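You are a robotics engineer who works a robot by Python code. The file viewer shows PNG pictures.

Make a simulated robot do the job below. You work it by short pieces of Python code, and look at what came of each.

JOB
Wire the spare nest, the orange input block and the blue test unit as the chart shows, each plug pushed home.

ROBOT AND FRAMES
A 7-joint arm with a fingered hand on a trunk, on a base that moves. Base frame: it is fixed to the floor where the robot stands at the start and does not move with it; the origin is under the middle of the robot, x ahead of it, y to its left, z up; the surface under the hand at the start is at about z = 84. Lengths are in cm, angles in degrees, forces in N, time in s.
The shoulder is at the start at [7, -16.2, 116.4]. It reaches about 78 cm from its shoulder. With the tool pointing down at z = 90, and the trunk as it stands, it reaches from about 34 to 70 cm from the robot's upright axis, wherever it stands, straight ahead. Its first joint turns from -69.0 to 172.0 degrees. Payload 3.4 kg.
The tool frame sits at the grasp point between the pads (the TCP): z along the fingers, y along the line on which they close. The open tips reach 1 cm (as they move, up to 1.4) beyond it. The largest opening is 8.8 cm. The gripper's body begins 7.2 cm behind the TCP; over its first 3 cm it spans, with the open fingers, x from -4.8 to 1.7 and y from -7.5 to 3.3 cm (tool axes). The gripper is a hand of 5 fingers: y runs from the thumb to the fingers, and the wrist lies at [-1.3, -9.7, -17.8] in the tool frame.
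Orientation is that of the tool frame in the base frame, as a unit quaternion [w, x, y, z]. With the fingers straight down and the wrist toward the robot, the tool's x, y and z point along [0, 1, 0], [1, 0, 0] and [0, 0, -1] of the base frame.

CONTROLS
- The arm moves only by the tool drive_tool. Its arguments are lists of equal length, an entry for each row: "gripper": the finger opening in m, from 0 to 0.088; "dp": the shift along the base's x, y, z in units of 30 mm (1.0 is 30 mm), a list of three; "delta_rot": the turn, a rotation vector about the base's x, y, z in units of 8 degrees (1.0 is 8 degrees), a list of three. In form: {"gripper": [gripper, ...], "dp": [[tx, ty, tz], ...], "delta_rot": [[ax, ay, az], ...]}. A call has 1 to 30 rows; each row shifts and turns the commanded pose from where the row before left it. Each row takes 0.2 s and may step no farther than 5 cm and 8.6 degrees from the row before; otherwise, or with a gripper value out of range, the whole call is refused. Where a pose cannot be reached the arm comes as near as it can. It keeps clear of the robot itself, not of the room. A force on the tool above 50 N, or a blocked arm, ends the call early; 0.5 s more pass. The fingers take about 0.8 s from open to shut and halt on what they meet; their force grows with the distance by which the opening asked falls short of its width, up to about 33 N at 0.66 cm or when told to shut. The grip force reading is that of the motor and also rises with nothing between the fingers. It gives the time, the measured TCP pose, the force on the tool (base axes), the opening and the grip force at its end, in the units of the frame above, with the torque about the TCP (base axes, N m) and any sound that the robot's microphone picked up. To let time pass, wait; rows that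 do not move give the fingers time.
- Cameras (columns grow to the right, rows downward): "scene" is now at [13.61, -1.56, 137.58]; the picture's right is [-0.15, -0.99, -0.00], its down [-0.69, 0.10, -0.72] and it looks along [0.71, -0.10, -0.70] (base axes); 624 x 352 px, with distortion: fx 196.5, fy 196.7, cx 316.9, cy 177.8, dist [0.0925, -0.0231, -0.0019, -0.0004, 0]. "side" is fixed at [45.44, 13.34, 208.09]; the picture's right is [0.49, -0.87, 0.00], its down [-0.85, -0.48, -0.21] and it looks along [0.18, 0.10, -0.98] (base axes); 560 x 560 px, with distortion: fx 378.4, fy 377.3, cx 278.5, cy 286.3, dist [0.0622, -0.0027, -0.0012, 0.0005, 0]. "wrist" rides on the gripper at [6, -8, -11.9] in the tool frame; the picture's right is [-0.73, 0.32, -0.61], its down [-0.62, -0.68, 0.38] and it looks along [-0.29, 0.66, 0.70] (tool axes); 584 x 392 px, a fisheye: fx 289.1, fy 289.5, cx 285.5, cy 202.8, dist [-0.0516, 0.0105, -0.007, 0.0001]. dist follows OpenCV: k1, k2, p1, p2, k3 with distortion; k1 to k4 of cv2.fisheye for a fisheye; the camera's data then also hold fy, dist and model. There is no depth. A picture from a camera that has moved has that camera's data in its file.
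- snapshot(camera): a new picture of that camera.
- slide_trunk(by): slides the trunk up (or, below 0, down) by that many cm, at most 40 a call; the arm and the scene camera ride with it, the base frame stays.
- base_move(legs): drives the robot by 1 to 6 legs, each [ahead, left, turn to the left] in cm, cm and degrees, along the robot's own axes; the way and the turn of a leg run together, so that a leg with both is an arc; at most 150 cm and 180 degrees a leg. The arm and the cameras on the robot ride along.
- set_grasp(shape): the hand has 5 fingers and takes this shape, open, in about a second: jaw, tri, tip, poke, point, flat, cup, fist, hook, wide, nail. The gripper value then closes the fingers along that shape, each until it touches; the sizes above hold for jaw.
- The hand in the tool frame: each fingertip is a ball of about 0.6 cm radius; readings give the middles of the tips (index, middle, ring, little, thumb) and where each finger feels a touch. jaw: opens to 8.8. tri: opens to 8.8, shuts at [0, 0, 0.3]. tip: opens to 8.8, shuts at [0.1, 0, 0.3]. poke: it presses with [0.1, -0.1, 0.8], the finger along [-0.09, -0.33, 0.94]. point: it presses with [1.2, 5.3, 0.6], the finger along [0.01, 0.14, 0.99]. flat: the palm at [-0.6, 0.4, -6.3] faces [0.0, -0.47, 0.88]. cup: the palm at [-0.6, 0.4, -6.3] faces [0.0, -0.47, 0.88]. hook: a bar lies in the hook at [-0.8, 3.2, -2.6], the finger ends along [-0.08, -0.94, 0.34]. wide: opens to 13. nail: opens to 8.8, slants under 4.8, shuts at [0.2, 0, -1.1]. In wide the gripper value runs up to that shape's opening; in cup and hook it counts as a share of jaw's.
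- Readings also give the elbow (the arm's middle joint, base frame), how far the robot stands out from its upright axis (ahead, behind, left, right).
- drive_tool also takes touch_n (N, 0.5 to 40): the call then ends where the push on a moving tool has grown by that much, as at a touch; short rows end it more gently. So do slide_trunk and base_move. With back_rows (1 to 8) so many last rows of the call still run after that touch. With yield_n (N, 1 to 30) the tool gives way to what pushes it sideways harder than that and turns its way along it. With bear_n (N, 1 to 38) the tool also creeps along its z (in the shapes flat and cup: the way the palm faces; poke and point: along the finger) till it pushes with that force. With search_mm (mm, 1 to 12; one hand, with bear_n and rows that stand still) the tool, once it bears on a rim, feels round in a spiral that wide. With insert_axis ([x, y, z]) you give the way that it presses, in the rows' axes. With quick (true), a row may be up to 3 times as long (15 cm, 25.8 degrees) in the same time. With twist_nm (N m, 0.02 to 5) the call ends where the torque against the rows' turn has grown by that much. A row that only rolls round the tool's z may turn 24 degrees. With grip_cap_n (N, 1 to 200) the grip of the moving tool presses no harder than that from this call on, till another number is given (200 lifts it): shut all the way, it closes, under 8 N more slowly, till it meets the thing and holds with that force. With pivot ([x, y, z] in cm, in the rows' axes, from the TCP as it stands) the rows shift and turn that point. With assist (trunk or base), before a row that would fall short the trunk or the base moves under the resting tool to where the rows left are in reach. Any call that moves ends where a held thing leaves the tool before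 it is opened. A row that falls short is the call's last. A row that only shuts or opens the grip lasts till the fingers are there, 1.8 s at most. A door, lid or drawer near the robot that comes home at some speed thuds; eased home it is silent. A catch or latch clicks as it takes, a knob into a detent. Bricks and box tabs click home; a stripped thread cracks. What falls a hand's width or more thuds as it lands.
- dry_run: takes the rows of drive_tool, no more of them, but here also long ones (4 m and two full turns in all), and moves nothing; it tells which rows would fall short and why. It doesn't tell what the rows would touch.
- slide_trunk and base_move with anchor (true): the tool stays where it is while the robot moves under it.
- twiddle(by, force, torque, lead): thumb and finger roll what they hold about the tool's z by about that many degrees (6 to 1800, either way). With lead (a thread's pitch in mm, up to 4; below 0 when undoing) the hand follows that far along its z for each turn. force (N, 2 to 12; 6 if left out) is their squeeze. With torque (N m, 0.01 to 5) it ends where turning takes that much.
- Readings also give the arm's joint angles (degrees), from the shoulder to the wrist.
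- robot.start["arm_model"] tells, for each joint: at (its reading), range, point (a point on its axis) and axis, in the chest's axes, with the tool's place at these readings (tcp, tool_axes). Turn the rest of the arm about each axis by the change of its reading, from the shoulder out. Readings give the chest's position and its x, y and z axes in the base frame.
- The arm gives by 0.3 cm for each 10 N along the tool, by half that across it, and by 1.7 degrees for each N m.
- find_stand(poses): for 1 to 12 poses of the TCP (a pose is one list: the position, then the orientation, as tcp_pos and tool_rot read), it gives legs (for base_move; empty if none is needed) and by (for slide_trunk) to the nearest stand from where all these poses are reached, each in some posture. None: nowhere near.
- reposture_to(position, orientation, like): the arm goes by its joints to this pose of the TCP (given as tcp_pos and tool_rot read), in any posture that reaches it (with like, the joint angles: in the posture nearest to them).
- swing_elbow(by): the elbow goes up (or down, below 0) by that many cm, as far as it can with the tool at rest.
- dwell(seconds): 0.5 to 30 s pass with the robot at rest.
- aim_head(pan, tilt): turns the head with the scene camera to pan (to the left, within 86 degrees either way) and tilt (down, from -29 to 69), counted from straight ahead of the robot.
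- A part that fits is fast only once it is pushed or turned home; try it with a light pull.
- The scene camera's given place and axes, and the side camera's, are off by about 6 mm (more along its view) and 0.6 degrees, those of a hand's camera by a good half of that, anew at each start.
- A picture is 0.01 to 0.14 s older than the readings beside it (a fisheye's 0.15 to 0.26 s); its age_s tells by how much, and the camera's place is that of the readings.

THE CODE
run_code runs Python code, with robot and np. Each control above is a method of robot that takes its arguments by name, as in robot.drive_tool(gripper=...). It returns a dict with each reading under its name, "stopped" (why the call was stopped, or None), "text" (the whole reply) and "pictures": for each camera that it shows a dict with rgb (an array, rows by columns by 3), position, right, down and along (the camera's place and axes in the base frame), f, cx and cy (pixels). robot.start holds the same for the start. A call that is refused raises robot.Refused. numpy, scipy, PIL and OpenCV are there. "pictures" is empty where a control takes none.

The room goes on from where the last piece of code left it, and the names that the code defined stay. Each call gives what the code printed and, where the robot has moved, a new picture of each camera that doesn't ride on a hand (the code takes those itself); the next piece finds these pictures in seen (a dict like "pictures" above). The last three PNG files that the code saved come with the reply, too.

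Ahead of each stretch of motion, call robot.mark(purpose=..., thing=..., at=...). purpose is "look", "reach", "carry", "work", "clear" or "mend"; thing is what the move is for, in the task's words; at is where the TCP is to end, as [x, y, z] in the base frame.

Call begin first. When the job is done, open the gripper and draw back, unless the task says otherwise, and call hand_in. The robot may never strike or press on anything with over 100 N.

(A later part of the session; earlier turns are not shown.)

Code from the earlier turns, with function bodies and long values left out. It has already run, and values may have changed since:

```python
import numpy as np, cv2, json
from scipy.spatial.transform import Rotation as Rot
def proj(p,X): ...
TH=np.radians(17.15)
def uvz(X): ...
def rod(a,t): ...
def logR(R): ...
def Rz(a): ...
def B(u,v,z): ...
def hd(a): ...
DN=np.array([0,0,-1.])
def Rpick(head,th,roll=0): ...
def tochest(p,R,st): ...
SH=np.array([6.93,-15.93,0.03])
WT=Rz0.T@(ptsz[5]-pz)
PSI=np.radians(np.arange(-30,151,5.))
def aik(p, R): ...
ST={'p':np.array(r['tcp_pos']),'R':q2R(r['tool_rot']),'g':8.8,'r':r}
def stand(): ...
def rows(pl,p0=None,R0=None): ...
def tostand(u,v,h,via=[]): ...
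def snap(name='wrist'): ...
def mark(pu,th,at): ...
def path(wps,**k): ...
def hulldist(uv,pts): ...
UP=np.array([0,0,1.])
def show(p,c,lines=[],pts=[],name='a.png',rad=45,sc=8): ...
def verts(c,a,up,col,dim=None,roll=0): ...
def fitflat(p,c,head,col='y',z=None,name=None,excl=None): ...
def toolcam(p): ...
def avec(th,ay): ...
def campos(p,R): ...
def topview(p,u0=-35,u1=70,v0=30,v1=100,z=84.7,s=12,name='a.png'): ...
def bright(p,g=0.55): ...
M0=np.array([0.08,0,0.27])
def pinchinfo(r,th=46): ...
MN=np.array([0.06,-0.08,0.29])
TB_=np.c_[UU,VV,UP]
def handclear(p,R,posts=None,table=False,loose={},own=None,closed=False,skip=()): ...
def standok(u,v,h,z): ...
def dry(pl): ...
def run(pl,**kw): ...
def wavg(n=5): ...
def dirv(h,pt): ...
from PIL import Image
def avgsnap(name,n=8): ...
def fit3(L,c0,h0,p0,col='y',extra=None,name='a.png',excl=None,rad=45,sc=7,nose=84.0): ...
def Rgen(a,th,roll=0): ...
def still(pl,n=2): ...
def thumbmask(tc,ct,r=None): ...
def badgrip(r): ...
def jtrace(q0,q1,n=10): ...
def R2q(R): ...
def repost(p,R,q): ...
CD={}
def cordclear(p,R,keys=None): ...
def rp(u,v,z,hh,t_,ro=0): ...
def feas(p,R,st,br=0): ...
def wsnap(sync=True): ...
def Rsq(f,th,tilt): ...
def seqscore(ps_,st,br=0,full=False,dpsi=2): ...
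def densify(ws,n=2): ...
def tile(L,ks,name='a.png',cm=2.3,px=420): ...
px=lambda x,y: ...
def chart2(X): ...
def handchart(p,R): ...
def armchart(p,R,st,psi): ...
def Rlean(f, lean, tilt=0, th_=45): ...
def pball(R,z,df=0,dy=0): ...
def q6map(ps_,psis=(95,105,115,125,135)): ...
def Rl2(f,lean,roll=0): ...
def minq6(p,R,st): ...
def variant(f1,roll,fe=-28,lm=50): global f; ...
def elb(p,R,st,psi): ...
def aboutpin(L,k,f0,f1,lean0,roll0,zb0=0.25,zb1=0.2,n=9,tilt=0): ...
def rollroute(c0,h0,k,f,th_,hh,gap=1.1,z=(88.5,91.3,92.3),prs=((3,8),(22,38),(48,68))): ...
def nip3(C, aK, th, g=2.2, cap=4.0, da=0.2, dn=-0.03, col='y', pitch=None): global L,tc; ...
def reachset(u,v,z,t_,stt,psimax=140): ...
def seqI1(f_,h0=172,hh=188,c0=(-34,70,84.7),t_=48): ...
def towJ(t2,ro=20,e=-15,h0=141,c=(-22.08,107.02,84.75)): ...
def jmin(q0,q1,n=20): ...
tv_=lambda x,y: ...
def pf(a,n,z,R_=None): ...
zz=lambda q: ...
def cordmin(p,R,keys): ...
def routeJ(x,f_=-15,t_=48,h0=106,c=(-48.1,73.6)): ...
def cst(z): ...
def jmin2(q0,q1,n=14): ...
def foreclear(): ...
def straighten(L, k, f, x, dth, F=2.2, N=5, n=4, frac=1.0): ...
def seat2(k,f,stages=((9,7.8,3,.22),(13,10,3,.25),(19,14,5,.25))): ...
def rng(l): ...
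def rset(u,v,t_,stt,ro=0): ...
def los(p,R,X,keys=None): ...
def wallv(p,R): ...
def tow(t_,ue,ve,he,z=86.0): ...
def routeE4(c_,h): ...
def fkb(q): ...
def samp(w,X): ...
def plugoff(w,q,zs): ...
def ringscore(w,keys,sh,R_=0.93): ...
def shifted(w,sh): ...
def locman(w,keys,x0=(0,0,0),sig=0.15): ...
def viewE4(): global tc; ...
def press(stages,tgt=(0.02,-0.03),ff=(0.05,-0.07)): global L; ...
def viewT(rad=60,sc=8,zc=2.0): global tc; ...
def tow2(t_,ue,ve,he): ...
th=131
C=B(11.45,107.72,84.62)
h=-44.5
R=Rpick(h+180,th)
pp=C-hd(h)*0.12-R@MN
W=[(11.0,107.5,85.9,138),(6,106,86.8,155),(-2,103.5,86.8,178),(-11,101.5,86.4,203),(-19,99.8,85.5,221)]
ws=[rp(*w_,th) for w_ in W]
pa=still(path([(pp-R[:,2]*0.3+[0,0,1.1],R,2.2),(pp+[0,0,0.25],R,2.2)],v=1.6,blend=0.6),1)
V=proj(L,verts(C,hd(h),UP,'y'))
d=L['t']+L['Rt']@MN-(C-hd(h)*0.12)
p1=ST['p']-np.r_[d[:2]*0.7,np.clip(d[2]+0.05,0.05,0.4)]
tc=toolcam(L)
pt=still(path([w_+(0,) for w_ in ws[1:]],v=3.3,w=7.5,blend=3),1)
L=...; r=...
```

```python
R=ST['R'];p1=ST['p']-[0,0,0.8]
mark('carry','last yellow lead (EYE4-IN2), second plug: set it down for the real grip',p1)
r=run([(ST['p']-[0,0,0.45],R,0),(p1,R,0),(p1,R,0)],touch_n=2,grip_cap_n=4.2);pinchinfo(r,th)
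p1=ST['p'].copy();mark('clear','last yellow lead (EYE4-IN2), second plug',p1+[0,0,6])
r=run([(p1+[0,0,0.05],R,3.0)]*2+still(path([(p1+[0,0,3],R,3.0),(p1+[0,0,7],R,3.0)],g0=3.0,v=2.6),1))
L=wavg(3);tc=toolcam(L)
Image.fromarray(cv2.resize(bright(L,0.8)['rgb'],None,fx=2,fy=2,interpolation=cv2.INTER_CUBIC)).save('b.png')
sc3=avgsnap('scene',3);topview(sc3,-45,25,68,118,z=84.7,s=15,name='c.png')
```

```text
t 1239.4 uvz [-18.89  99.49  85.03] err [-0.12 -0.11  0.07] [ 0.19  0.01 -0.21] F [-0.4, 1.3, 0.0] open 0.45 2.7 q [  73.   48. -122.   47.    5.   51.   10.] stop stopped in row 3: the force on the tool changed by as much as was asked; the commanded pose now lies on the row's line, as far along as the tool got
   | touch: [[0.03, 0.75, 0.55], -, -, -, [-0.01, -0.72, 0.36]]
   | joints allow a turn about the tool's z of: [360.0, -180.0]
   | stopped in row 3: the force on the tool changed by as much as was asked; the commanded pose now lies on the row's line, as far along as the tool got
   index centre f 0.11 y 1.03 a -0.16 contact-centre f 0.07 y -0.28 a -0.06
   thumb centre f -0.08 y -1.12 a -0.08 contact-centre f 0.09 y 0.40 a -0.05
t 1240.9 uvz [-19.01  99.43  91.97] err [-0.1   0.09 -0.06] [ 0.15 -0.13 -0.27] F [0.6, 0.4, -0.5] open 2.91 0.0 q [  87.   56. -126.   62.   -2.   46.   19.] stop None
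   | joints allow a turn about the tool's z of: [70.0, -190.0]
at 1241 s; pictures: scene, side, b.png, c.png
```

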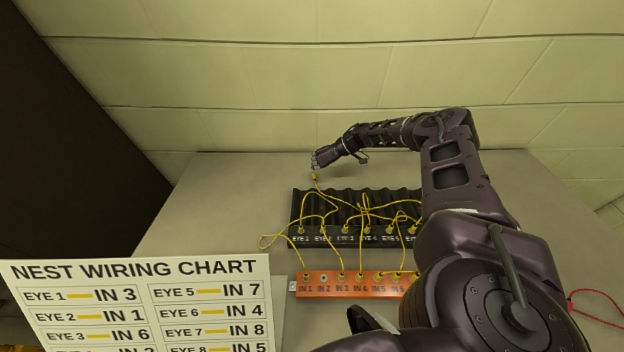

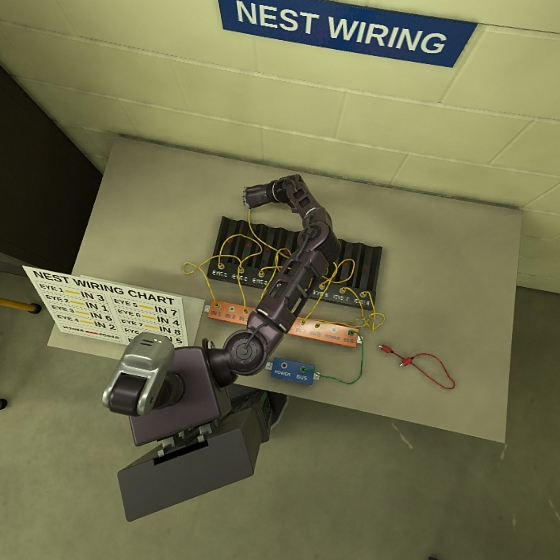

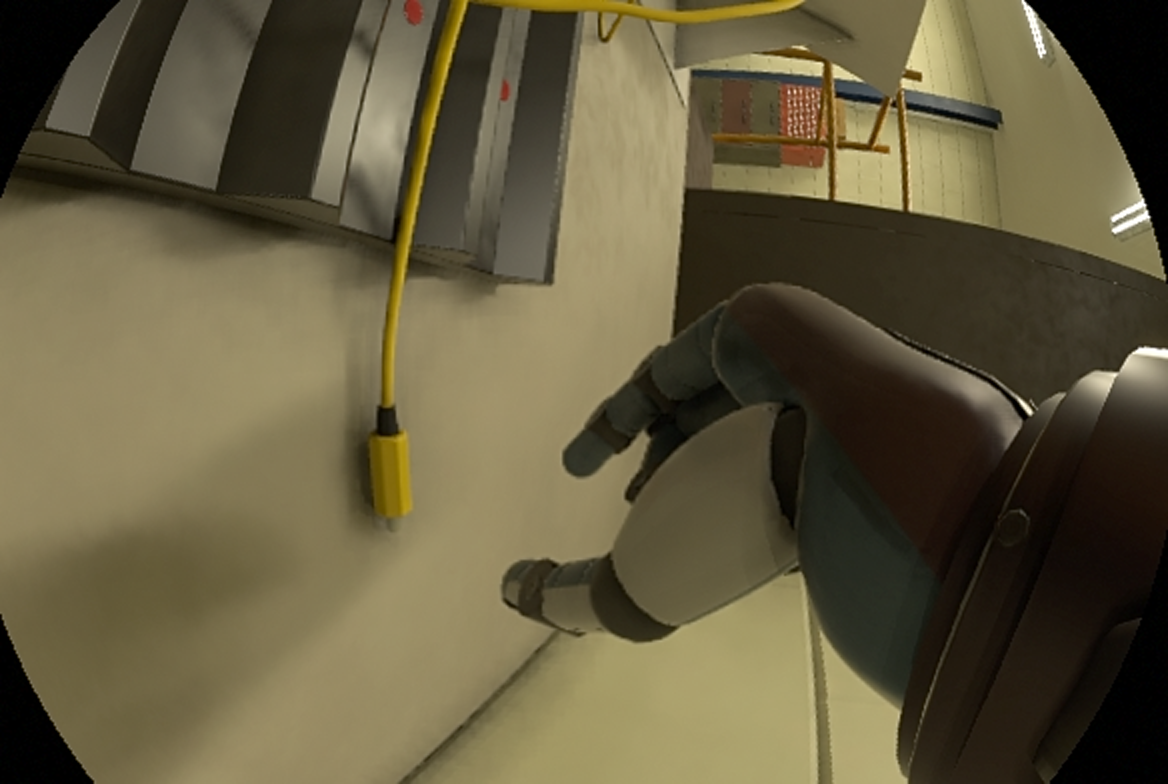

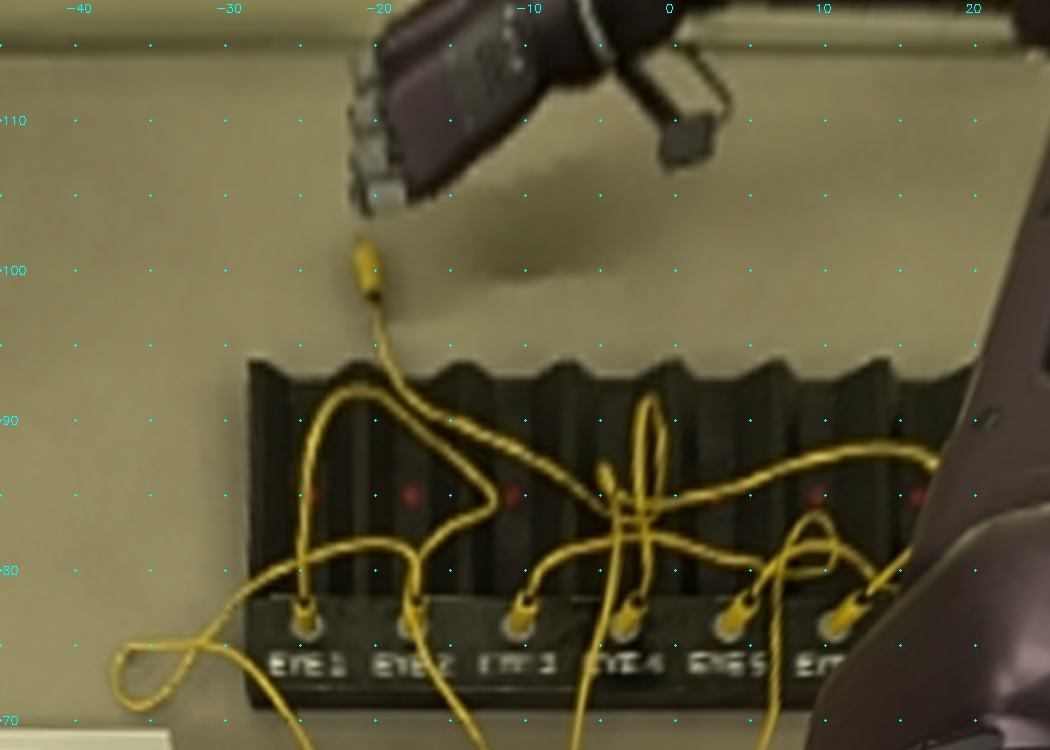

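```python
C,h,e=fitflat(L,B(-20.5,100.3,84.7),10,name='c.png');print(uvz(C),h,e)
C,aK,x3=fit3(L,C,h,-10)
c_=uvz(C);st0=stand();k='I2';f=14;th=48
CD['H']=np.array([[-4.3,75.2,91],[-4,76.5,94],[-3.5,79,96.8],[-3,81.5,96],[-3,83,92],[-4,83,88]])
def rollR(R0,R1,s,bend=0):
    # turn from R0 to R1 the anticlockwise way round the tool's z
    Rm=rod(R0[:,2],np.radians(-178))@R0;Rs=rod(R0[:,2],np.radians(-178*s))@R0;Rs=rod_v(logR(R1@Rm.T)*s)@Rs
    return rod(UP,np.radians(bend*np.sin(np.pi*s)))@Rs
def rod_v(v): return Rot.from_rotvec(v).as_matrix()
R0=Rgen(aK,48);R1=Rsq(f,48,0)
def routeI2(bend):
    W=[(c_[0],c_[1],c_[2],0),(c_[0],c_[1]-0.2,86.5,0.02),(-19.5,98.5,90.5,0.2),(-17,93.5,96,0.45),(-14.5,86,99.5,0.7),(-14,77,99.5,0.9),(-16.5,67,97.5,1),(-17.9,62.2,92.5,1),(-17.9,62.15,88.4,1)]
    out=[]
    for u,v,z,s in W: R=rollR(R0,R1,s,bend);out.append((B(u,v,z)-R@M0,R))
    return out
for bend in (0,30):
    ws=routeI2(bend)
    for w_ in ws: print(uvz(w_[0]).round(),'y',uvz(w_[1][:,1]).round(1),'wrist',uvz(w_[0]+w_[1]@WT).round(),cordclear(*w_),handclear(*w_,closed=True)[0],handchart(*w_)[0])
    print('from here',[round(seqscore(densify(ws[:n]),st0,0)) for n in (2,3,4,5,6)])
    for stt in [(-18,18,30,123),(-22,18,35,123),(-26,18,40,123),(-22,15,35,123),(-22,22,33,118),(-22,22,33,132)]:
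        print(stt,[round(seqscore([w_],stt,0)) for w_ in ws],round(seqscore(densify(ws[4:]),stt,0)))
```

```text
[-21.12 100.27  84.7 ] 10.167060042679498 0.24777838992463486
centre [-20.94 100.24  84.8 ] head 18.7 pitch -6.6 W 1.31 cost 6.0
[-21. 100.  85.] y [0.9 0.3 0. ] wrist [-26.  86.  99.] [] 1.5 23.9
[-21. 100.  87.] y [0.9 0.4 0. ] wrist [-26.  86. 100.] [] 2.1 23.7
[-19.  98.  91.] y [0.6 0.7 0.4] wrist [-21.  81. 101.] [('K1', 'wrist', -2.2)] 5.1 19.9
[-17.  93.  96.] y [-0.1  0.8  0.6] wrist [-12.  75. 103.] [] 7.9 19.1
[-14.  86. 100.] y [-0.7  0.4  0.6] wrist [ -3.  71. 108.] [] 9.6 20.3
[-14.  77. 100.] y [-1.  -0.   0.2] wrist [ -1.  66. 111.] [] 8.2 17.9
[-16.  67.  98.] y [-1.  -0.2 -0. ] wrist [ -4.  57. 111.] [] 8.1 11.0
[-18.  62.  93.] y [-1.  -0.2 -0. ] wrist [ -5.  52. 106.] [] 3.0 8.9
[-18.  62.  89.] y [-1.  -0.2 -0. ] wrist [ -5.  52. 101.] [] 0.7 9.9
from here [2, -3, -5, -6, -6]
(-18, 18, 30, 123) [-99, -99, 14, 30, 30, 30, 13, 10, 16] 10
(-22, 18, 35, 123) [-99, -99, 26, 30, 30, 25, 14, 11, 17] 11
(-26, 18, 40, 123) [-99, -99, 30, 30, 26, 19, 12, 12, 18] 10
(-22, 15, 35, 123) [-99, -99, 6, 30, 30, 29, 20, 16, 20] 16
(-22, 22, 33, 118) [15, 18, 19, 30, 25, 14, 2, -3, 3] -3
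(-22, 22, 33, 132) [-99, -99, 17, 30, 30, 30, 19, 21, 25] 19
[-21. 100.  85.] y [0.9 0.3 0. ] wrist [-26.  86.  99.] [] 1.5 23.9
[-21. 100.  87.] y [0.9 0.4 0. ] wrist [-26.  85. 100.] [] 2.2 23.6
[-19.  98.  91.] y [0.4 0.8 0.4] wrist [-16.  81. 101.] [] 5.0 22.2
[-17.  93.  96.] y [-0.4  0.6  0.6] wrist [ -3.  80. 103.] [] 8.2 24.4
[-14.  86. 100.] y [-0.8  0.1  0.6] wrist [  2.  77. 108.] [] 8.6 26.2
[-14.  77. 100.] y [-1.  -0.2  0.2] wrist [  1.  68. 111.] [] 8.2 18.4
[-16.  67.  98.] y [-1.  -0.2 -0. ] wrist [ -4.  57. 111.] [] 8.1 11.0
[-18.  62.  93.] y [-1.  -0.2 -0. ] wrist [ -5.  52. 106.] [] 3.0 8.9
[-18.  62.  89.] y [-1.  -0.2 -0. ] wrist [ -5.  52. 101.] [] 0.7 9.9
from here [2, -3, -3, -9, -9]
(-18, 18, 30, 123) [-99, -99, 19, 30, 21, 30, 13, 10, 16] 10
(-22, 18, 35, 123) [-99, -99, 27, 30, 22, 27, 14, 11, 17] 11
(-26, 18, 40, 123) [-99, -20, 30, 30, 23, 21, 12, 12, 18] 10
(-22, 15, 35, 123) [-99, -99, 8, 17, 23, 30, 20, 16, 20] 16
(-22, 22, 33, 118) [15, 19, 30, 27, 18, 15, 2, -3, 3] -3
(-22, 22, 33, 132) [-99, -99, 19, 27, 30, 30, 19, 21, 25] 19
at 1241 s; pictures: c.png, a.png
```

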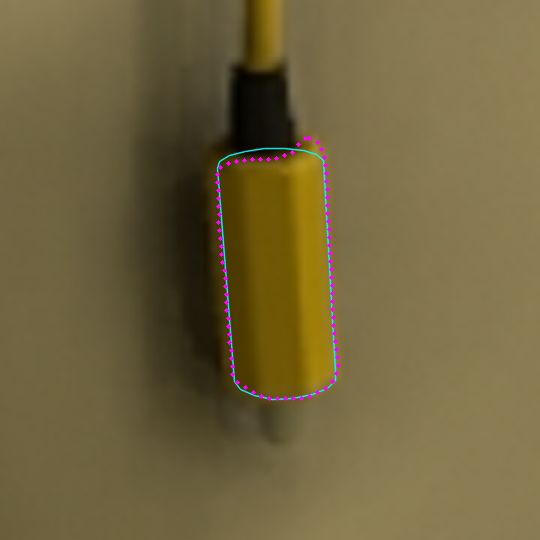

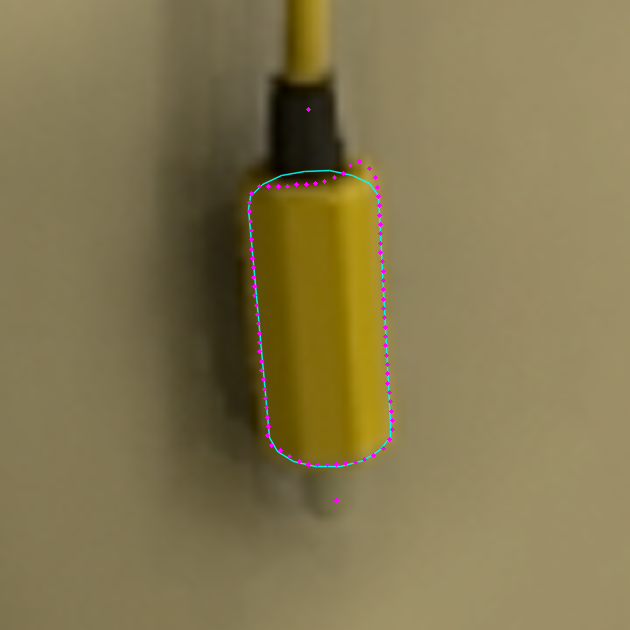

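```python
aK=dirv(15,-4);R0=Rgen(aK,48);ws=routeI2(25);wd=densify(ws);res=[]
for u in (-40,-36,-32,-28,-24):
  for v in (17,19,21,23,25):
    for h_ in (10,20,30,40):
      for z in (117,121):
        stt=(u,v,h_,z)
        if not standok(*stt): continue
        a_=seqscore([ws[0]],stt,0)
        if a_<5: continue
        if seqscore([ws[-2]],stt,0)<3: continue
        s_,o=seqscore(wd,stt,0,True)
        ch=min(min(armchart(*w_,stt,x[0])[:2]) for w_,x in zip(wd,o))
        res.append((round(s_),stt,ch,o[0],o[-1]))
res.sort(reverse=True)
for r_ in res[:16]: print(r_)
```

```text
(-14, (-36, 19, 40, 121), -5.8, (-30, [46, 27, 44, 33, -51, -42, 99]), (35, [-44, 15, 62, 117, 96, -71, -126]))
(-14, (-40, 21, 30, 121), -6.1, (-30, [47, 19, 40, 37, -49, -41, 94]), (35, [-42, 21, 57, 115, 97, -74, -128]))
(-15, (-40, 25, 10, 121), -5.9, (-30, [53, 0, 31, 34, -60, -41, 100]), (40, [-34, 34, 32, 121, 92, -67, -122]))
(-15, (-40, 23, 20, 121), -6.0, (-30, [50, 9, 35, 37, -54, -42, 96]), (35, [-37, 26, 46, 119, 94, -72, -125]))
(-16, (-36, 21, 30, 121), -1.1, (40, [47, 35, -28, 37, -5, -55, 126]), (35, [-42, 20, 51, 122, 92, -69, -123]))
(-16, (-40, 21, 40, 121), -6.2, (-30, [38, 26, 49, 46, -40, -44, 87]), (30, [-42, 11, 71, 112, 98, -82, -132]))
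(-17, (-36, 23, 20, 121), 0.2, (45, [52, 25, -39, 36, -5, -56, 128]), (35, [-37, 25, 40, 125, 88, -68, -119]))
(-18, (-32, 21, 30, 121), 0.8, (40, [49, 31, -31, 35, -7, -57, 129]), (35, [-41, 20, 45, 127, 86, -64, -116]))
(-18, (-36, 21, 40, 121), -1.4, (40, [32, 46, -15, 48, -2, -58, 125]), (30, [-42, 9, 66, 120, 94, -77, -127]))
(-18, (-40, 23, 30, 121), -6.3, (-30, [42, 15, 42, 50, -44, -45, 87]), (30, [-40, 15, 61, 118, 96, -80, -129]))
(-19, (-36, 23, 30, 121), 0.4, (45, [40, 39, -29, 50, -2, -62, 128]), (30, [-40, 14, 55, 124, 91, -75, -124]))
(-19, (-40, 25, 20, 121), -6.3, (-30, [44, 5, 36, 50, -48, -45, 89]), (30, [-36, 20, 50, 121, 93, -78, -126]))
(-19, (-40, 23, 40, 121), -3.2, (40, [20, 49, -5, 57, 0, -59, 123]), (25, [-38, 7, 75, 114, 96, -89, -133]))
(-20, (-28, 21, 40, 121), 3.4, (45, [41, 41, -29, 45, -2, -64, 133]), (30, [-42, 9, 52, 131, 83, -66, -115]))
(-20, (-32, 21, 40, 121), 0.8, (40, [35, 43, -19, 48, -4, -61, 128]), (30, [-42, 9, 59, 126, 89, -71, -122]))
(-20, (-36, 23, 40, 121), -0.2, (45, [25, 48, -14, 58, 1, -63, 129]), (25, [-39, 4, 70, 122, 93, -83, -128]))
at 1241 s; pictures: none, as the robot has not moved
```

```python
def rollR(R0,R1,s,bend=0,steep=0):
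    Rm=rod(R0[:,2],np.radians(-178))@R0;Rs=rod(R0[:,2],np.radians(-178*s))@R0;Rs=rod_v(logR(R1@Rm.T)*s)@Rs
    Rs=rod(UP,np.radians(bend*np.sin(np.pi*s)))@Rs;ax=np.cross(Rs[:,2],DN);return rod(ax/np.linalg.norm(ax),np.radians(steep*np.sin(np.pi*s)))@Rs
def routeI2(bend,steep):
    W=[(c_[0],c_[1],c_[2],0),(c_[0],c_[1]-0.2,86.5,0.02),(-19.5,98.5,90.5,0.2),(-17,93.5,96,0.45),(-14.5,86,99.5,0.7),(-14,77,99,0.9),(-16.5,67,96.5,1),(-17.9,62.2,92.5,1),(-17.9,62.15,88.4,1)]
    out=[]
    for u,v,z,s in W: R=rollR(R0,R1,s,bend,steep);out.append((B(u,v,z)-R@M0,R))
    return out
ws=routeI2(25,0);stt=(-28,21,35,119)
for w_ in ws: print(uvz(w_[0]).round(),[x for x in feas(*w_,stt,0) if x[0]%30==0 and x[0]>=30][:4])
for bend,steep in ((25,0),(25,20),(40,20)):
    wd=densify(routeI2(bend,steep))
    print(bend,steep,[(stt,round(seqscore(wd,stt,0,dpsi=4))) for stt in [(-28,21,35,119),(-32,21,30,119),(-24,20,35,117),(-32,19,35,117),(-28,19,40,116)]])
```

```text
[-21. 100.  85.] [(90, [65, 44, -87, 45, 31, -61, 151])]
[-21. 100.  87.] [(90, [65, 49, -88, 53, 28, -63, 150])]
[-19.  98.  91.] [(90, [54, 68, -79, 76, -1, -42, 137])]
[-17.  93.  96.] [(90, [15, 82, -39, 79, -114, -15, -155])]
[-14.  86. 100.] []
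[-14.  77.  99.] [(150, [162, 54, 126, 109, -106, -57, 150])]
[-16.  67.  97.] []
[-18.  62.  93.] [(150, [167, 62, 114, 140, -85, -48, 90])]
[-18.  62.  89.] [(150, [155, 70, 123, 135, -83, -50, 86])]
25 0 [((-28, 21, 35, 119), -24), ((-32, 21, 30, 119), -21), ((-24, 20, 35, 117), -27), ((-32, 19, 35, 117), -23), ((-28, 19, 40, 116), -26)]
25 20 [((-28, 21, 35, 119), 1), ((-32, 21, 30, 119), 2), ((-24, 20, 35, 117), 1), ((-32, 19, 35, 117), -2), ((-28, 19, 40, 116), -2)]
40 20 [((-28, 21, 35, 119), -9), ((-32, 21, 30, 119), -7), ((-24, 20, 35, 117), -9), ((-32, 19, 35, 117), -8), ((-28, 19, 40, 116), -9)]
at 1241 s; pictures: none, as the robot has not moved
```

```python
def phases(bend,steep,sm=0.62):
    W1=[(c_[0],c_[1],c_[2],0),(c_[0],c_[1]-0.1,86.5,0.02),(-19.3,99,91,0.2),(-16.5,95.5,96,0.45),(-14.5,91.5,99,sm)]
    W2=[(-14.5,78,99,sm),(-15,72,98.5,0.85),(-16.8,66,96.5,1),(-17.9,62.2,92.5,1),(-17.9,62.15,88.4,1)]
    mk=lambda W:[(B(u,v,z)-rollR(R0,R1,s,bend,steep)@M0,rollR(R0,R1,s,bend,steep)) for u,v,z,s in W]
    return mk(W1),mk(W2)
for z in (127,130,133):
  for bend,steep,sm in ((25,20,0.62),(15,25,0.7),(25,20,0.75),(25,30,0.75)):
    w1,w2=phases(bend,steep,sm)
    print(z,bend,steep,sm,round(seqscore(densify(w1),st0[:3]+(z,),0,dpsi=3)),[round(seqscore(densify(w2),(st0[0],st0[1]-13.5,30,z),0,dpsi=3))])
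w1,w2=phases(25,25,0.72)
s_,o=seqscore(densify(w1),st0[:3]+(131,),0,True,dpsi=3);print(s_,o[::2])
s_,o=seqscore(densify(w2),(st0[0],st0[1]-13.5,30,131),0,True,dpsi=3);print(s_,o[::2])
for w_ in w1+w2: print(uvz(w_[0]).round(),'a',uvz(w_[1]@avec(48,0)).round(1),'wrist',uvz(w_[0]+w_[1]@WT).round(),cordclear(*w_),handclear(*w_,closed=True)[0],handchart(*w_)[0])
```

```text
127 25 20 0.62 -2 [11]
127 15 25 0.7 -2 [11]
127 25 20 0.75 -2 [11]
127 25 30 0.75 -2 [11]
130 25 20 0.62 4 [16]
130 15 25 0.7 5 [16]
130 25 20 0.75 4 [16]
130 25 30 0.75 4 [16]
133 25 20 0.62 11 [20]
133 15 25 0.7 11 [20]
133 25 20 0.75 11 [20]
133 25 30 0.75 12 [20]
7.2111375259925845 [(25, [30, 11, -22, 52, -32, -72, 143]), (25, [28, 13, -21, 60, -32, -74, 135]), (40, [18, 30, -24, 87, -15, -64, 92]), (40, [5, 41, -4, 100, 34, -46, 13]), (40, [-3, 45, 9, 102, 78, -50, -56])]
17.739328396117287 [(60, [-4, 59, -5, 102, 86, -34, -52]), (60, [-20, 56, 4, 115, 80, -32, -67]), (60, [-28, 50, 0, 128, 44, -31, -63]), (60, [-30, 47, -9, 127, 30, -26, -57]), (60, [-28, 45, -14, 118, 29, -19, -60])]
[-21. 100.  85.] a [-0.3  1.  -0.1] wrist [-27.  86.  98.] [] 1.3 23.3
[-21. 100.  87.] a [-0.3  0.9 -0.1] wrist [-27.  86. 100.] [] 2.1 23.6
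[-19.  99.  91.] a [-0.8  0.5 -0.3] wrist [-19.  83. 104.] [] 6.0 22.1
[-16.  95.  96.] a [-0.8 -0.2 -0.6] wrist [ -7.  84. 110.] [] 8.8 24.3
[-14.  91.  99.] a [-0.4 -0.4 -0.8] wrist [ -1.  84. 112.] [] 11.7 28.2
[-14.  78.  99.] a [-0.4 -0.4 -0.8] wrist [ -1.  70. 112.] [] 7.9 20.0
[-15.  72.  99.] a [-0.2 -0.3 -0.9] wrist [ -1.  64. 111.] [] 7.8 15.0
[-17.  66.  97.] a [ 0. -0. -1.] wrist [ -4.  56. 110.] [] 6.8 10.5
[-18.  62.  93.] a [ 0. -0. -1.] wrist [ -5.  52. 106.] [] 3.0 8.9
[-18.  62.  89.] a [ 0. -0. -1.] wrist [ -5.  52. 101.] [] 0.7 9.9
at 1241 s; pictures: none, as the robot has not moved
```

```python
def phases(bend,steep,dz,sm=0.5):
    W1=[(c_[0],c_[1],c_[2],0),(c_[0],c_[1]-0.1,86.3,0.02),(-18.5,99,89,0.2),(-14,96,89.5,sm)]
    W2=[(-14,96,89.5+dz,sm),(-14,87,99.5,0.7),(-14.5,77,99,0.88),(-16.6,67,96.5,1),(-17.9,62.2,92.5,1),(-17.9,62.15,88.4,1)]
    mk=lambda W:[(B(u,v,z)-rollR(R0,R1,s,bend,steep)@M0,rollR(R0,R1,s,bend,steep)) for u,v,z,s in W]
    return mk(W1),mk(W2)
for stt in [(-24,22,33,120),(-24,24,30,121),(-28,23,30,121),(-22,25,30,122),(-28,22,35,120),(-26,25,30,123)]:
    o_=[]
    for dz in (9,11):
        w1,w2=phases(22,24,dz);o_+=[round(seqscore(densify(w1),stt,0,dpsi=3)),round(seqscore(densify(w2),stt[:3]+(stt[3]+dz,),0,dpsi=3))]
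    print(stt,o_,[x for x in feas(*w1[0],stt,0) if x[0] in (70,90,110)],armchart(*w1[0],stt,85)[:2])
for w_ in w1+w2: print(uvz(w_[0]).round(),'a',uvz(w_[1]@avec(48,0)).round(1),'wrist',uvz(w_[0]+w_[1]@WT).round(),cordclear(*w_),handclear(*w_,closed=True)[0],handchart(*w_)[0])
```

```text
(-24, 22, 33, 120) [-12, 16, -12, 20] [(70, [58, 34, -65, 40, 14, -66, 145]), (90, [65, 35, -88, 40, 30, -63, 152]), (110, [73, 34, -112, 40, 45, -59, 159])] (6.8, 9.6)
(-24, 24, 30, 121) [-13, 16, -13, 19] [(70, [56, 32, -65, 45, 12, -69, 147]), (90, [64, 34, -88, 45, 27, -66, 155]), (110, [72, 33, -112, 45, 42, -62, 163])] (8.2, 11.4)
(-28, 23, 30, 121) [-14, 18, -14, 20] [(70, [55, 36, -64, 45, 13, -65, 145]), (90, [63, 38, -88, 45, 27, -62, 153]), (110, [72, 37, -112, 45, 42, -58, 161])] (5.9, 9.5)
(-22, 25, 30, 122) [-11, 15, -11, 18] [(70, [55, 30, -66, 45, 11, -70, 149]), (90, [63, 31, -89, 45, 26, -68, 157]), (110, [71, 30, -111, 45, 41, -63, 165])] (9.3, 12.2)
(-28, 22, 35, 120) [-15, 16, -15, 18] [(70, [53, 43, -61, 48, 15, -66, 144]), (90, [63, 45, -87, 48, 29, -63, 153]), (110, [73, 44, -112, 48, 43, -57, 161])] (5.7, 9.6)
(-26, 25, 30, 123) [-13, 19, -13, 22] [(70, [52, 35, -64, 48, 10, -68, 149]), (90, [61, 37, -87, 48, 25, -65, 158]), (110, [70, 35, -111, 48, 39, -61, 166])] (7.8, 11.4)
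[-21. 100.  85.] a [-0.3  1.  -0.1] wrist [-27.  86.  98.] [] 1.3 23.3
[-21. 100.  86.] a [-0.3  0.9 -0.1] wrist [-27.  86. 100.] [] 1.9 23.5
[-18.  99.  89.] a [-0.8  0.5 -0.3] wrist [-18.  83. 102.] [] 4.5 22.7
[-14.  96.  90.] a [-0.7 -0.3 -0.6] wrist [ -4.  85. 103.] [] 2.9 28.2
[-14.  96. 101.] a [-0.7 -0.3 -0.6] wrist [ -4.  85. 114.] [] 13.3 26.1
[-14.  87. 100.] a [-0.5 -0.4 -0.8] wrist [ -1.  79. 113.] [] 12.2 24.8
[-14.  77.  99.] a [-0.2 -0.2 -1. ] wrist [ -1.  69. 112.] [] 7.8 18.2
[-17.  67.  97.] a [ 0. -0. -1.] wrist [ -4.  57. 110.] [] 7.2 11.2
[-18.  62.  93.] a [ 0. -0. -1.] wrist [ -5.  52. 106.] [] 3.0 8.9
[-18.  62.  89.] a [ 0. -0. -1.] wrist [ -5.  52. 101.] [] 0.7 9.9
at 1241 s; pictures: none, as the robot has not moved
```

```python
stt=(-25,24.5,30,122)
for bend,steep in ((22,24),(22,10),(35,10),(10,24)):
    w1,w2=phases(bend,steep,10)
    print(bend,steep)
    for w_ in densify(w1[1:],3):
        o=aik(*tochest(*w_,stt));print('  ',[(ps_,o[0][np.abs(np.degrees(PSI)-ps_).argmin()].round().astype(int).tolist()[3:]) for ps_ in (45,65,85,105)])
```

```text
22 24
   [(45, [53, -7, -71, 130]), (65, [53, 7, -71, 141]), (85, [53, 21, -69, 151]), (105, [53, 35, -64, 160])]
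   [(45, [63, -6, -67, 116]), (65, [63, 5, -67, 128]), (85, [63, 17, -65, 140]), (105, [63, 28, -61, 152])]
   [(45, [70, -3, -61, 100]), (65, [70, 6, -61, 114]), (85, [70, 15, -59, 128]), (105, [70, 23, -55, 142])]
   [(45, [74, 3, -55, 83]), (65, [74, 9, -54, 98]), (85, [74, 15, -51, 114]), (105, [74, 20, -47, 130])]
   [(45, [76, 17, -42, 55]), (65, [76, 17, -38, 75]), (85, [76, 14, -34, 97]), (105, [76, 8, -32, 121])]
   [(45, [74, 46, -34, 13]), (65, [74, 45, -24, 32]), (85, [74, 33, -16, 61]), (105, [74, -3, -12, 114])]
   [(45, [66, 79, -38, -33]), (65, [66, 94, -27, -31]), (85, [66, 119, -15, -41]), (105, [66, -176, -9, -90])]
22 10
   [(45, [54, -8, -71, 131]), (65, [54, 7, -71, 142]), (85, [54, 20, -68, 152]), (105, [54, 34, -64, 161])]
   [(45, [64, -10, -65, 120]), (65, [64, 2, -66, 132]), (85, [64, 13, -65, 145]), (105, [64, 24, -61, 157])]
   [(45, [71, -9, -58, 107]), (65, [71, -1, -59, 122]), (85, [71, 7, -58, 136]), (105, [71, 14, -56, 151])]
   [(45, [76, -5, -49, 92]), (65, [76, -2, -49, 110]), (85, [76, 2, -49, 127]), (105, [76, 6, -48, 145])]
   [(45, [78, 4, -31, 69]), (65, [78, -4, -31, 95]), (85, [78, -11, -33, 121]), (105, [78, -16, -36, 144])]
   [(45, [74, 46, -17, 13]), (65, [74, 14, -10, 62]), (85, [74, -36, -13, 128]), (105, [74, -51, -22, 159])]
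   [(45, [66, 103, -26, -58]), (65, [66, 135, -16, -74]), (85, [66, -162, -13, -122]), (105, [66, -116, -21, -153])]
35 10
   [(45, [55, -7, -70, 131]), (65, [55, 6, -70, 141]), (85, [55, 20, -68, 151]), (105, [55, 34, -63, 161])]
   [(45, [66, -9, -63, 117]), (65, [66, 2, -63, 130]), (85, [66, 12, -62, 143]), (105, [66, 22, -59, 156])]
   [(45, [72, -6, -52, 102]), (65, [72, -1, -53, 118]), (85, [72, 5, -52, 134]), (105, [72, 11, -51, 150])]
   [(45, [75, 2, -40, 83]), (65, [75, 2, -40, 103]), (85, [75, 1, -39, 124]), (105, [75, 0, -39, 144])]
   [(45, [73, 28, -21, 43]), (65, [73, 7, -17, 81]), (85, [73, -18, -18, 123]), (105, [73, -33, -24, 156])]
   [(45, [65, 99, -22, -42]), (65, [65, 131, -12, -59]), (85, [65, -148, -10, -124]), (105, [65, -105, -19, -152])]
   [(45, [49, 123, -44, -83]), (65, [49, 149, -38, -93]), (85, [49, 178, -35, -107]), (105, [49, -152, -37, -122])]
10 24
   [(45, [53, -7, -71, 131]), (65, [53, 7, -71, 141]), (85, [53, 22, -69, 151]), (105, [53, 36, -64, 160])]
   [(45, [61, -7, -69, 118]), (65, [61, 6, -69, 130]), (85, [61, 18, -67, 141]), (105, [61, 30, -63, 152])]
   [(45, [68, -5, -66, 104]), (65, [68, 5, -66, 117]), (85, [68, 16, -64, 130]), (105, [68, 26, -59, 143])]
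   [(45, [73, -2, -62, 90]), (65, [73, 7, -61, 104]), (85, [73, 15, -59, 119]), (105, [73, 23, -55, 133])]
   [(45, [78, 7, -50, 68]), (65, [78, 10, -48, 86]), (85, [78, 12, -45, 104]), (105, [78, 13, -42, 123])]
   [(45, [78, 25, -39, 38]), (65, [78, 23, -34, 58]), (85, [78, 17, -29, 83]), (105, [78, 5, -26, 112])]
   [(45, [75, 53, -36, -2]), (65, [75, 56, -26, 12]), (85, [75, 49, -15, 36]), (105, [75, 4, -8, 96])]
at 1241 s; pictures: none, as the robot has not moved
```

```python
stt=(-22,24.6,30,st0[3]);dB=B(stt[0]-st0[0],stt[1]-st0[1],0)
aK=dirv(15,-4);Rk=Rgen(aK,48);phv=B(*c_)-Rk@MN-Rk[:,2]*1.2+[0,0,2.6]+hd(15-90)*(-0.6)
F_=feas(phv-dB,Rk,st0,0);print([x for x in F_ if x[0] in (60,70,80,90,100)])
q0=np.array(ST['r']['joint angles']);q1=np.array([x[1] for x in F_ if x[0]==80][0]);jtrace(q0,q1,6);print(jmin2(q0,q1))
print(max(wallv(*fkb(q0+(q1-q0)*s))[0] for s in np.linspace(0,1,11)))
for s in (0.5,0.75,1): print(cordclear(phv-dB*(1-s),Rk),armchart(phv,Rk,stt,80))
def armcord(p,R,st,psi,keys=('K1','H','D','K')):
    o=aik(*tochest(p,R,st));i=np.abs(np.degrees(PSI)-psi).argmin();Rb=Rz(st[2]+np.degrees(TH));o0=B(st[0],st[1],st[3]);P_=[(o0+Rb@x)@TB_ for x in (SH,o[2][i],o[3])];t=np.linspace(0,1,20)[:,None];X=P_[1]*(1-t)+P_[2]*t
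    return [(q,round(float(np.linalg.norm(X[:,None]-CD[q][None,:,:3],axis=2).min()-4.5),1)) for q in keys]
for ps_ in (70,80,90,100): print(ps_,armcord(phv,Rk,stt,ps_),armcord(B(*c_)-Rk@MN,Rk,stt,ps_))
```

```text
[(70, [56, 33, -65, 53, 12, -77, 148]), (80, [61, 34, -77, 53, 20, -75, 153]), (90, [66, 35, -89, 53, 27, -73, 158]), (100, [71, 34, -101, 53, 35, -71, 162])]
0.0 tcp [-19.  99.  92.] wrist [ -5.  97. 106.] elbow [  4.  77. 120.] chart 26 hand (6.7, 'itip/3')
0.2 tcp [-22. 105.  92.] wrist [ -9.  98. 106.] elbow [  3.  78. 119.] chart 26 hand (7.2, 'ttip/5')
0.3 tcp [-24. 109.  93.] wrist [-12.  98. 105.] elbow [  1.  78. 117.] chart 26 hand (5.2, 'lpip/4')
0.5 tcp [-24. 112.  93.] wrist [-15.  97. 105.] elbow [ -1.  78. 116.] chart 25 hand (2.1, 'itip/4')
0.7 tcp [-23. 113.  93.] wrist [-18.  97. 104.] elbow [ -3.  78. 114.] chart 24 hand (0.3, 'idip/4')
0.8 tcp [-20. 112.  91.] wrist [-21.  96. 103.] elbow [ -4.  77. 112.] chart 23 hand (1.3, 'itip/4')
1.0 tcp [-16. 109.  88.] wrist [-23.  95. 102.] elbow [ -6.  77. 110.] chart 22 hand (3.6, 'itip/5')
(17.1, 0.2, 8.3)
115.8
[] (10.8, 13.0, [-11.0, 67.0, 110.0])
[] (10.8, 13.0, [-11.0, 67.0, 110.0])
[] (10.8, 13.0, [-11.0, 67.0, 110.0])
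70 [('K1', 0.1), ('H', 12.8), ('D', 9.0), ('K', 8.4)] [('K1', -2.4), ('H', 13.3), ('D', 9.0), ('K', 6.4)]
80 [('K1', 0.4), ('H', 13.2), ('D', 10.2), ('K', 9.1)] [('K1', -2.1), ('H', 13.5), ('D', 9.7), ('K', 6.8)]
90 [('K1', 0.8), ('H', 13.8), ('D', 11.6), ('K', 9.7)] [('K1', -1.8), ('H', 13.7), ('D', 10.6), ('K', 7.3)]
100 [('K1', 1.2), ('H', 14.6), ('D', 12.9), ('K', 10.3)] [('K1', -1.5), ('H', 14.2), ('D', 11.4), ('K', 7.7)]
at 1241 s; pictures: none, as the robot has not moved
```

```python
CD['H2']=np.array([[-4,83,88],[-9,85.5,88.5],[-15,88.5,88.3],[-18.5,91,87.3],[-19.8,95,85.8],[-20.3,98,85.1]])
for s in (0.5,0.8,1): print(cordclear(ST['p']+dB*s,ST['R']),cordmin(ST['p']+dB*s,ST['R'],list(CD)),handclear(ST['p']+dB*s,ST['R']))
for s in np.linspace(0,1,9):
    p_,R_=fkb(q0+(q1-q0)*s);p_=p_+dB;print(uvz(p_).round(),round(cordmin(p_,R_,list(CD)),1),handclear(p_,R_,table=True),wallv(p_,R_)[0])
```

```text
[] 4.015869264552483 (4.8, 'itip/3')
[] 1.8115092680663252 (4.8, 'itip/3')
[('K1', 'imcp', 0.4)] 0.3866628668631792 (4.8, 'itip/3')
[-24.  89.  92.] 0.3 (4.8, 'itip/3') 92.1
[-26.  94.  92.] 4.9 (5.1, 'ttip/3') 94.9
[-28.  97.  93.] 2.4 (6.3, 'ttip/3') 98.6
[-29. 100.  93.] 1.5 (7.4, 'ttip/5') 101.9
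[-29. 102.  93.] 5.2 (7.3, 'ttip/5') 104.0
[-28. 103.  93.] 4.1 (7.0, 'ttip/5') 105.7
[-26. 103.  92.] 3.4 (6.3, 'ttip/5') 105.8
[-24. 102.  90.] 3.0 (5.1, 'ttip/5') 103.9
[-21.  99.  88.] 2.6 (2.8, 'lpip/3') 100.6
at 1241 s; pictures: none, as the robot has not moved
```

```python
mark('reach','last yellow lead (EYE4-IN2), second plug',phv)
r=tostand(-21.5,25,30);st1=stand()
F_=feas(phv,Rk,st1,0);q0=np.array(ST['r']['joint angles']);q1=np.array([x[1] for x in F_ if x[0]==85][0]);print(q1,jmin2(q0,q1))
r=repost(phv,Rk,q1);print(uvz(r['elbow']))
L=wavg(4);tc=toolcam(L)
Image.fromarray(cv2.resize(bright(L,0.8)['rgb'],None,fx=2,fy=2,interpolation=cv2.INTER_CUBIC)).save('b.png')
C2,h2,e=fitflat(L,B(*c_),15,name='c.png',excl=lambda ct:thumbmask(tc,ct));print(uvz(C2),h2,e)
C3,a3,x3=fit3(L,C2,h2,-4,excl=lambda ct:thumbmask(tc,ct))
```

```text
t 1242.5 uvz [-23.19  89.88  92.  ] err [0. 0. 0.] [0. 0. 0.] F [-0.7, 0.0, 0.1] open 2.91 0.1 q [  87.   55. -126.   62.   -2.   46.   19.] stop None
stand [-21.7  24.9  29.8 123. ]
[ 63  34 -83  54  23 -75 156] (12.5, 2.7, 0.4)
t 1245.2 uvz [-21.19  99.25  88.49] err [0. 0. 0.] [0. 0. 0.] F [0.4, -0.5, 0.2] open 2.88 0.0 q [ 61.  34. -78.  55.  20. -77. 154.] stop None
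[-10.06  67.3  110.47]
[-20.25  99.65  84.8 ] 12.515828328823792 0.17842624125505324
centre [-20.28  99.6   84.84] head 7.6 pitch -8.2 W 1.31 cost 0.9
at 1245 s; pictures: scene, side, b.png, c.png, a.png
```

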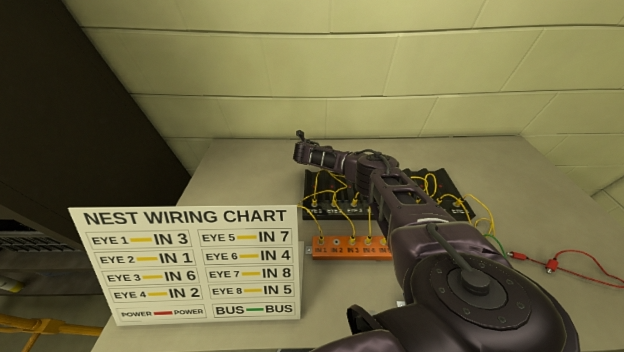

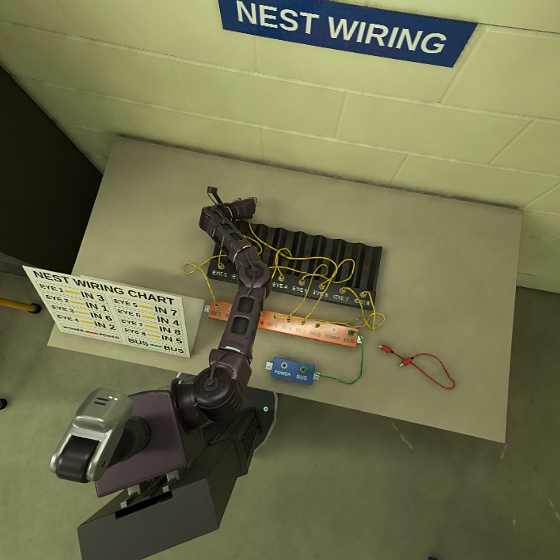

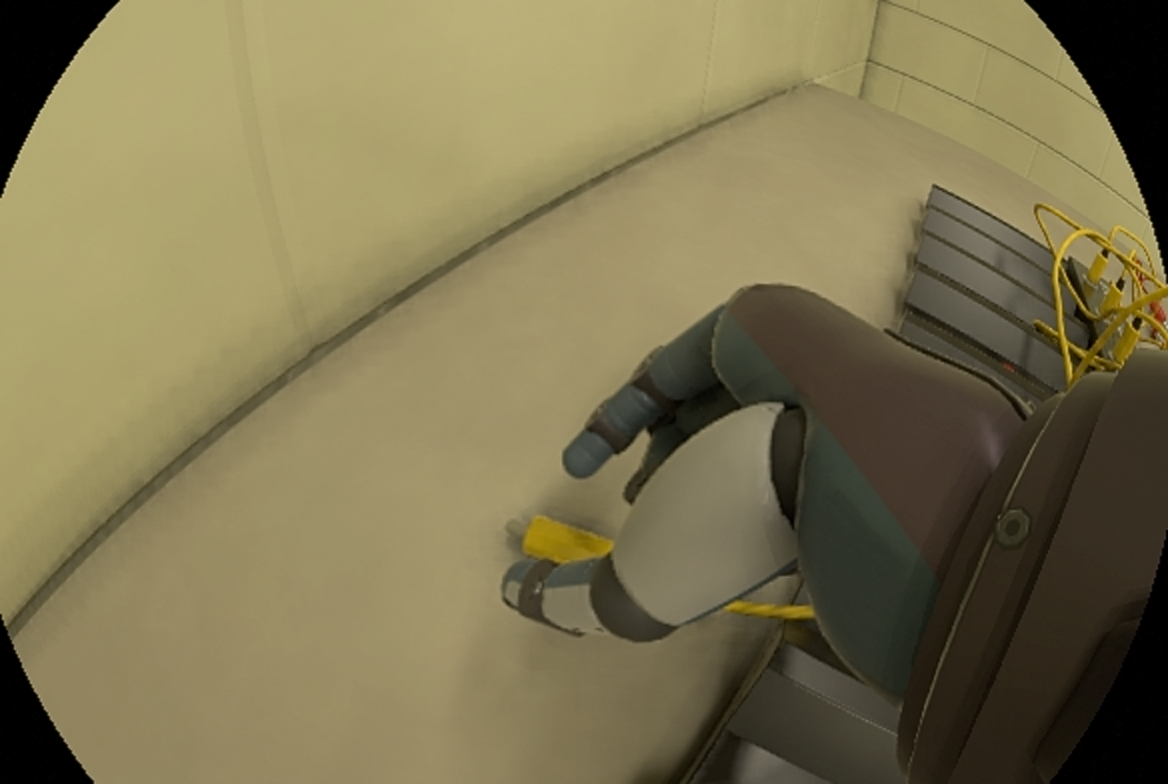

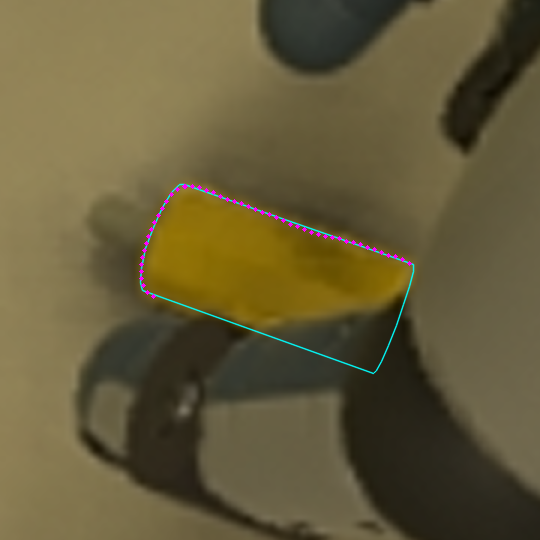

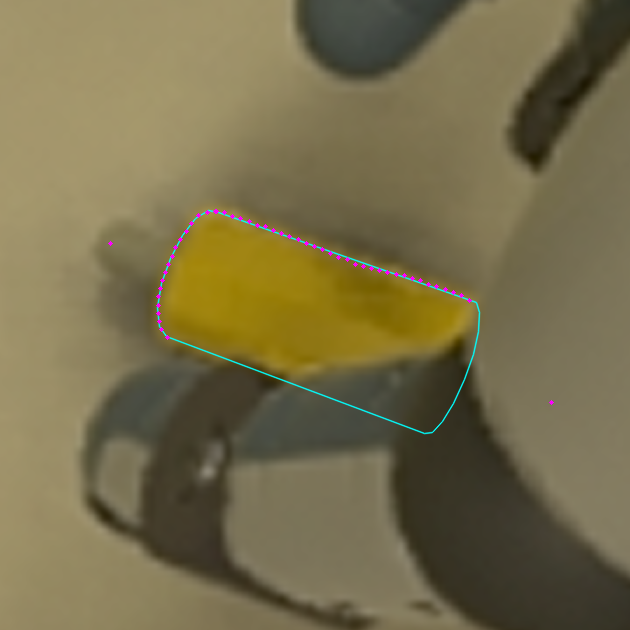

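```python
L0=L;C=B(-20.25,99.65,84.75);h=11.5;aK=dirv(h,-3);th=48;R=Rgen(aK,th)
pp=C-aK*0.22-R@MN;mark('reach','last yellow lead (EYE4-IN2), second plug',pp)
pl=still(path([(pp-R[:,2]*0.5+[0,0,0.75],R,2.2)],v=1.6),1)
if dry(pl+[(pp,R,2.2)]):
    r=run(pl)
    L=wavg(4);tc=toolcam(L)
    C2,h2,e=fitflat(L,C,h,name='c.png',excl=lambda ct:thumbmask(tc,ct));print(uvz(C2),h2,e)
    C3,a3,x3=fit3(L,C2,h2,-4,excl=lambda ct:thumbmask(tc,ct),name=None)
    show(bright(L,0.7),C,[],[],'a.png',rad=60,sc=8)
```

```text
t 1246.5 uvz [-20.03  98.73  86.25] err [-0.19 -0.05  0.16] [-0.13  0.15  0.05] F [-0.2, 0.4, 0.2] open 2.37 0.0 q [ 59.  32. -78.  51.  18. -76. 158.] stop None
   | joints allow a turn about the tool's z of: [40.0, -140.0]
[-20.33  99.68  84.75] 15.090524676522412 0.14731574906613087
centre [-20.31  99.7   84.67] head 14.3 pitch -0.9 W 1.31 cost 1.5
at 1247 s; pictures: scene, side, c.png, a.png
```

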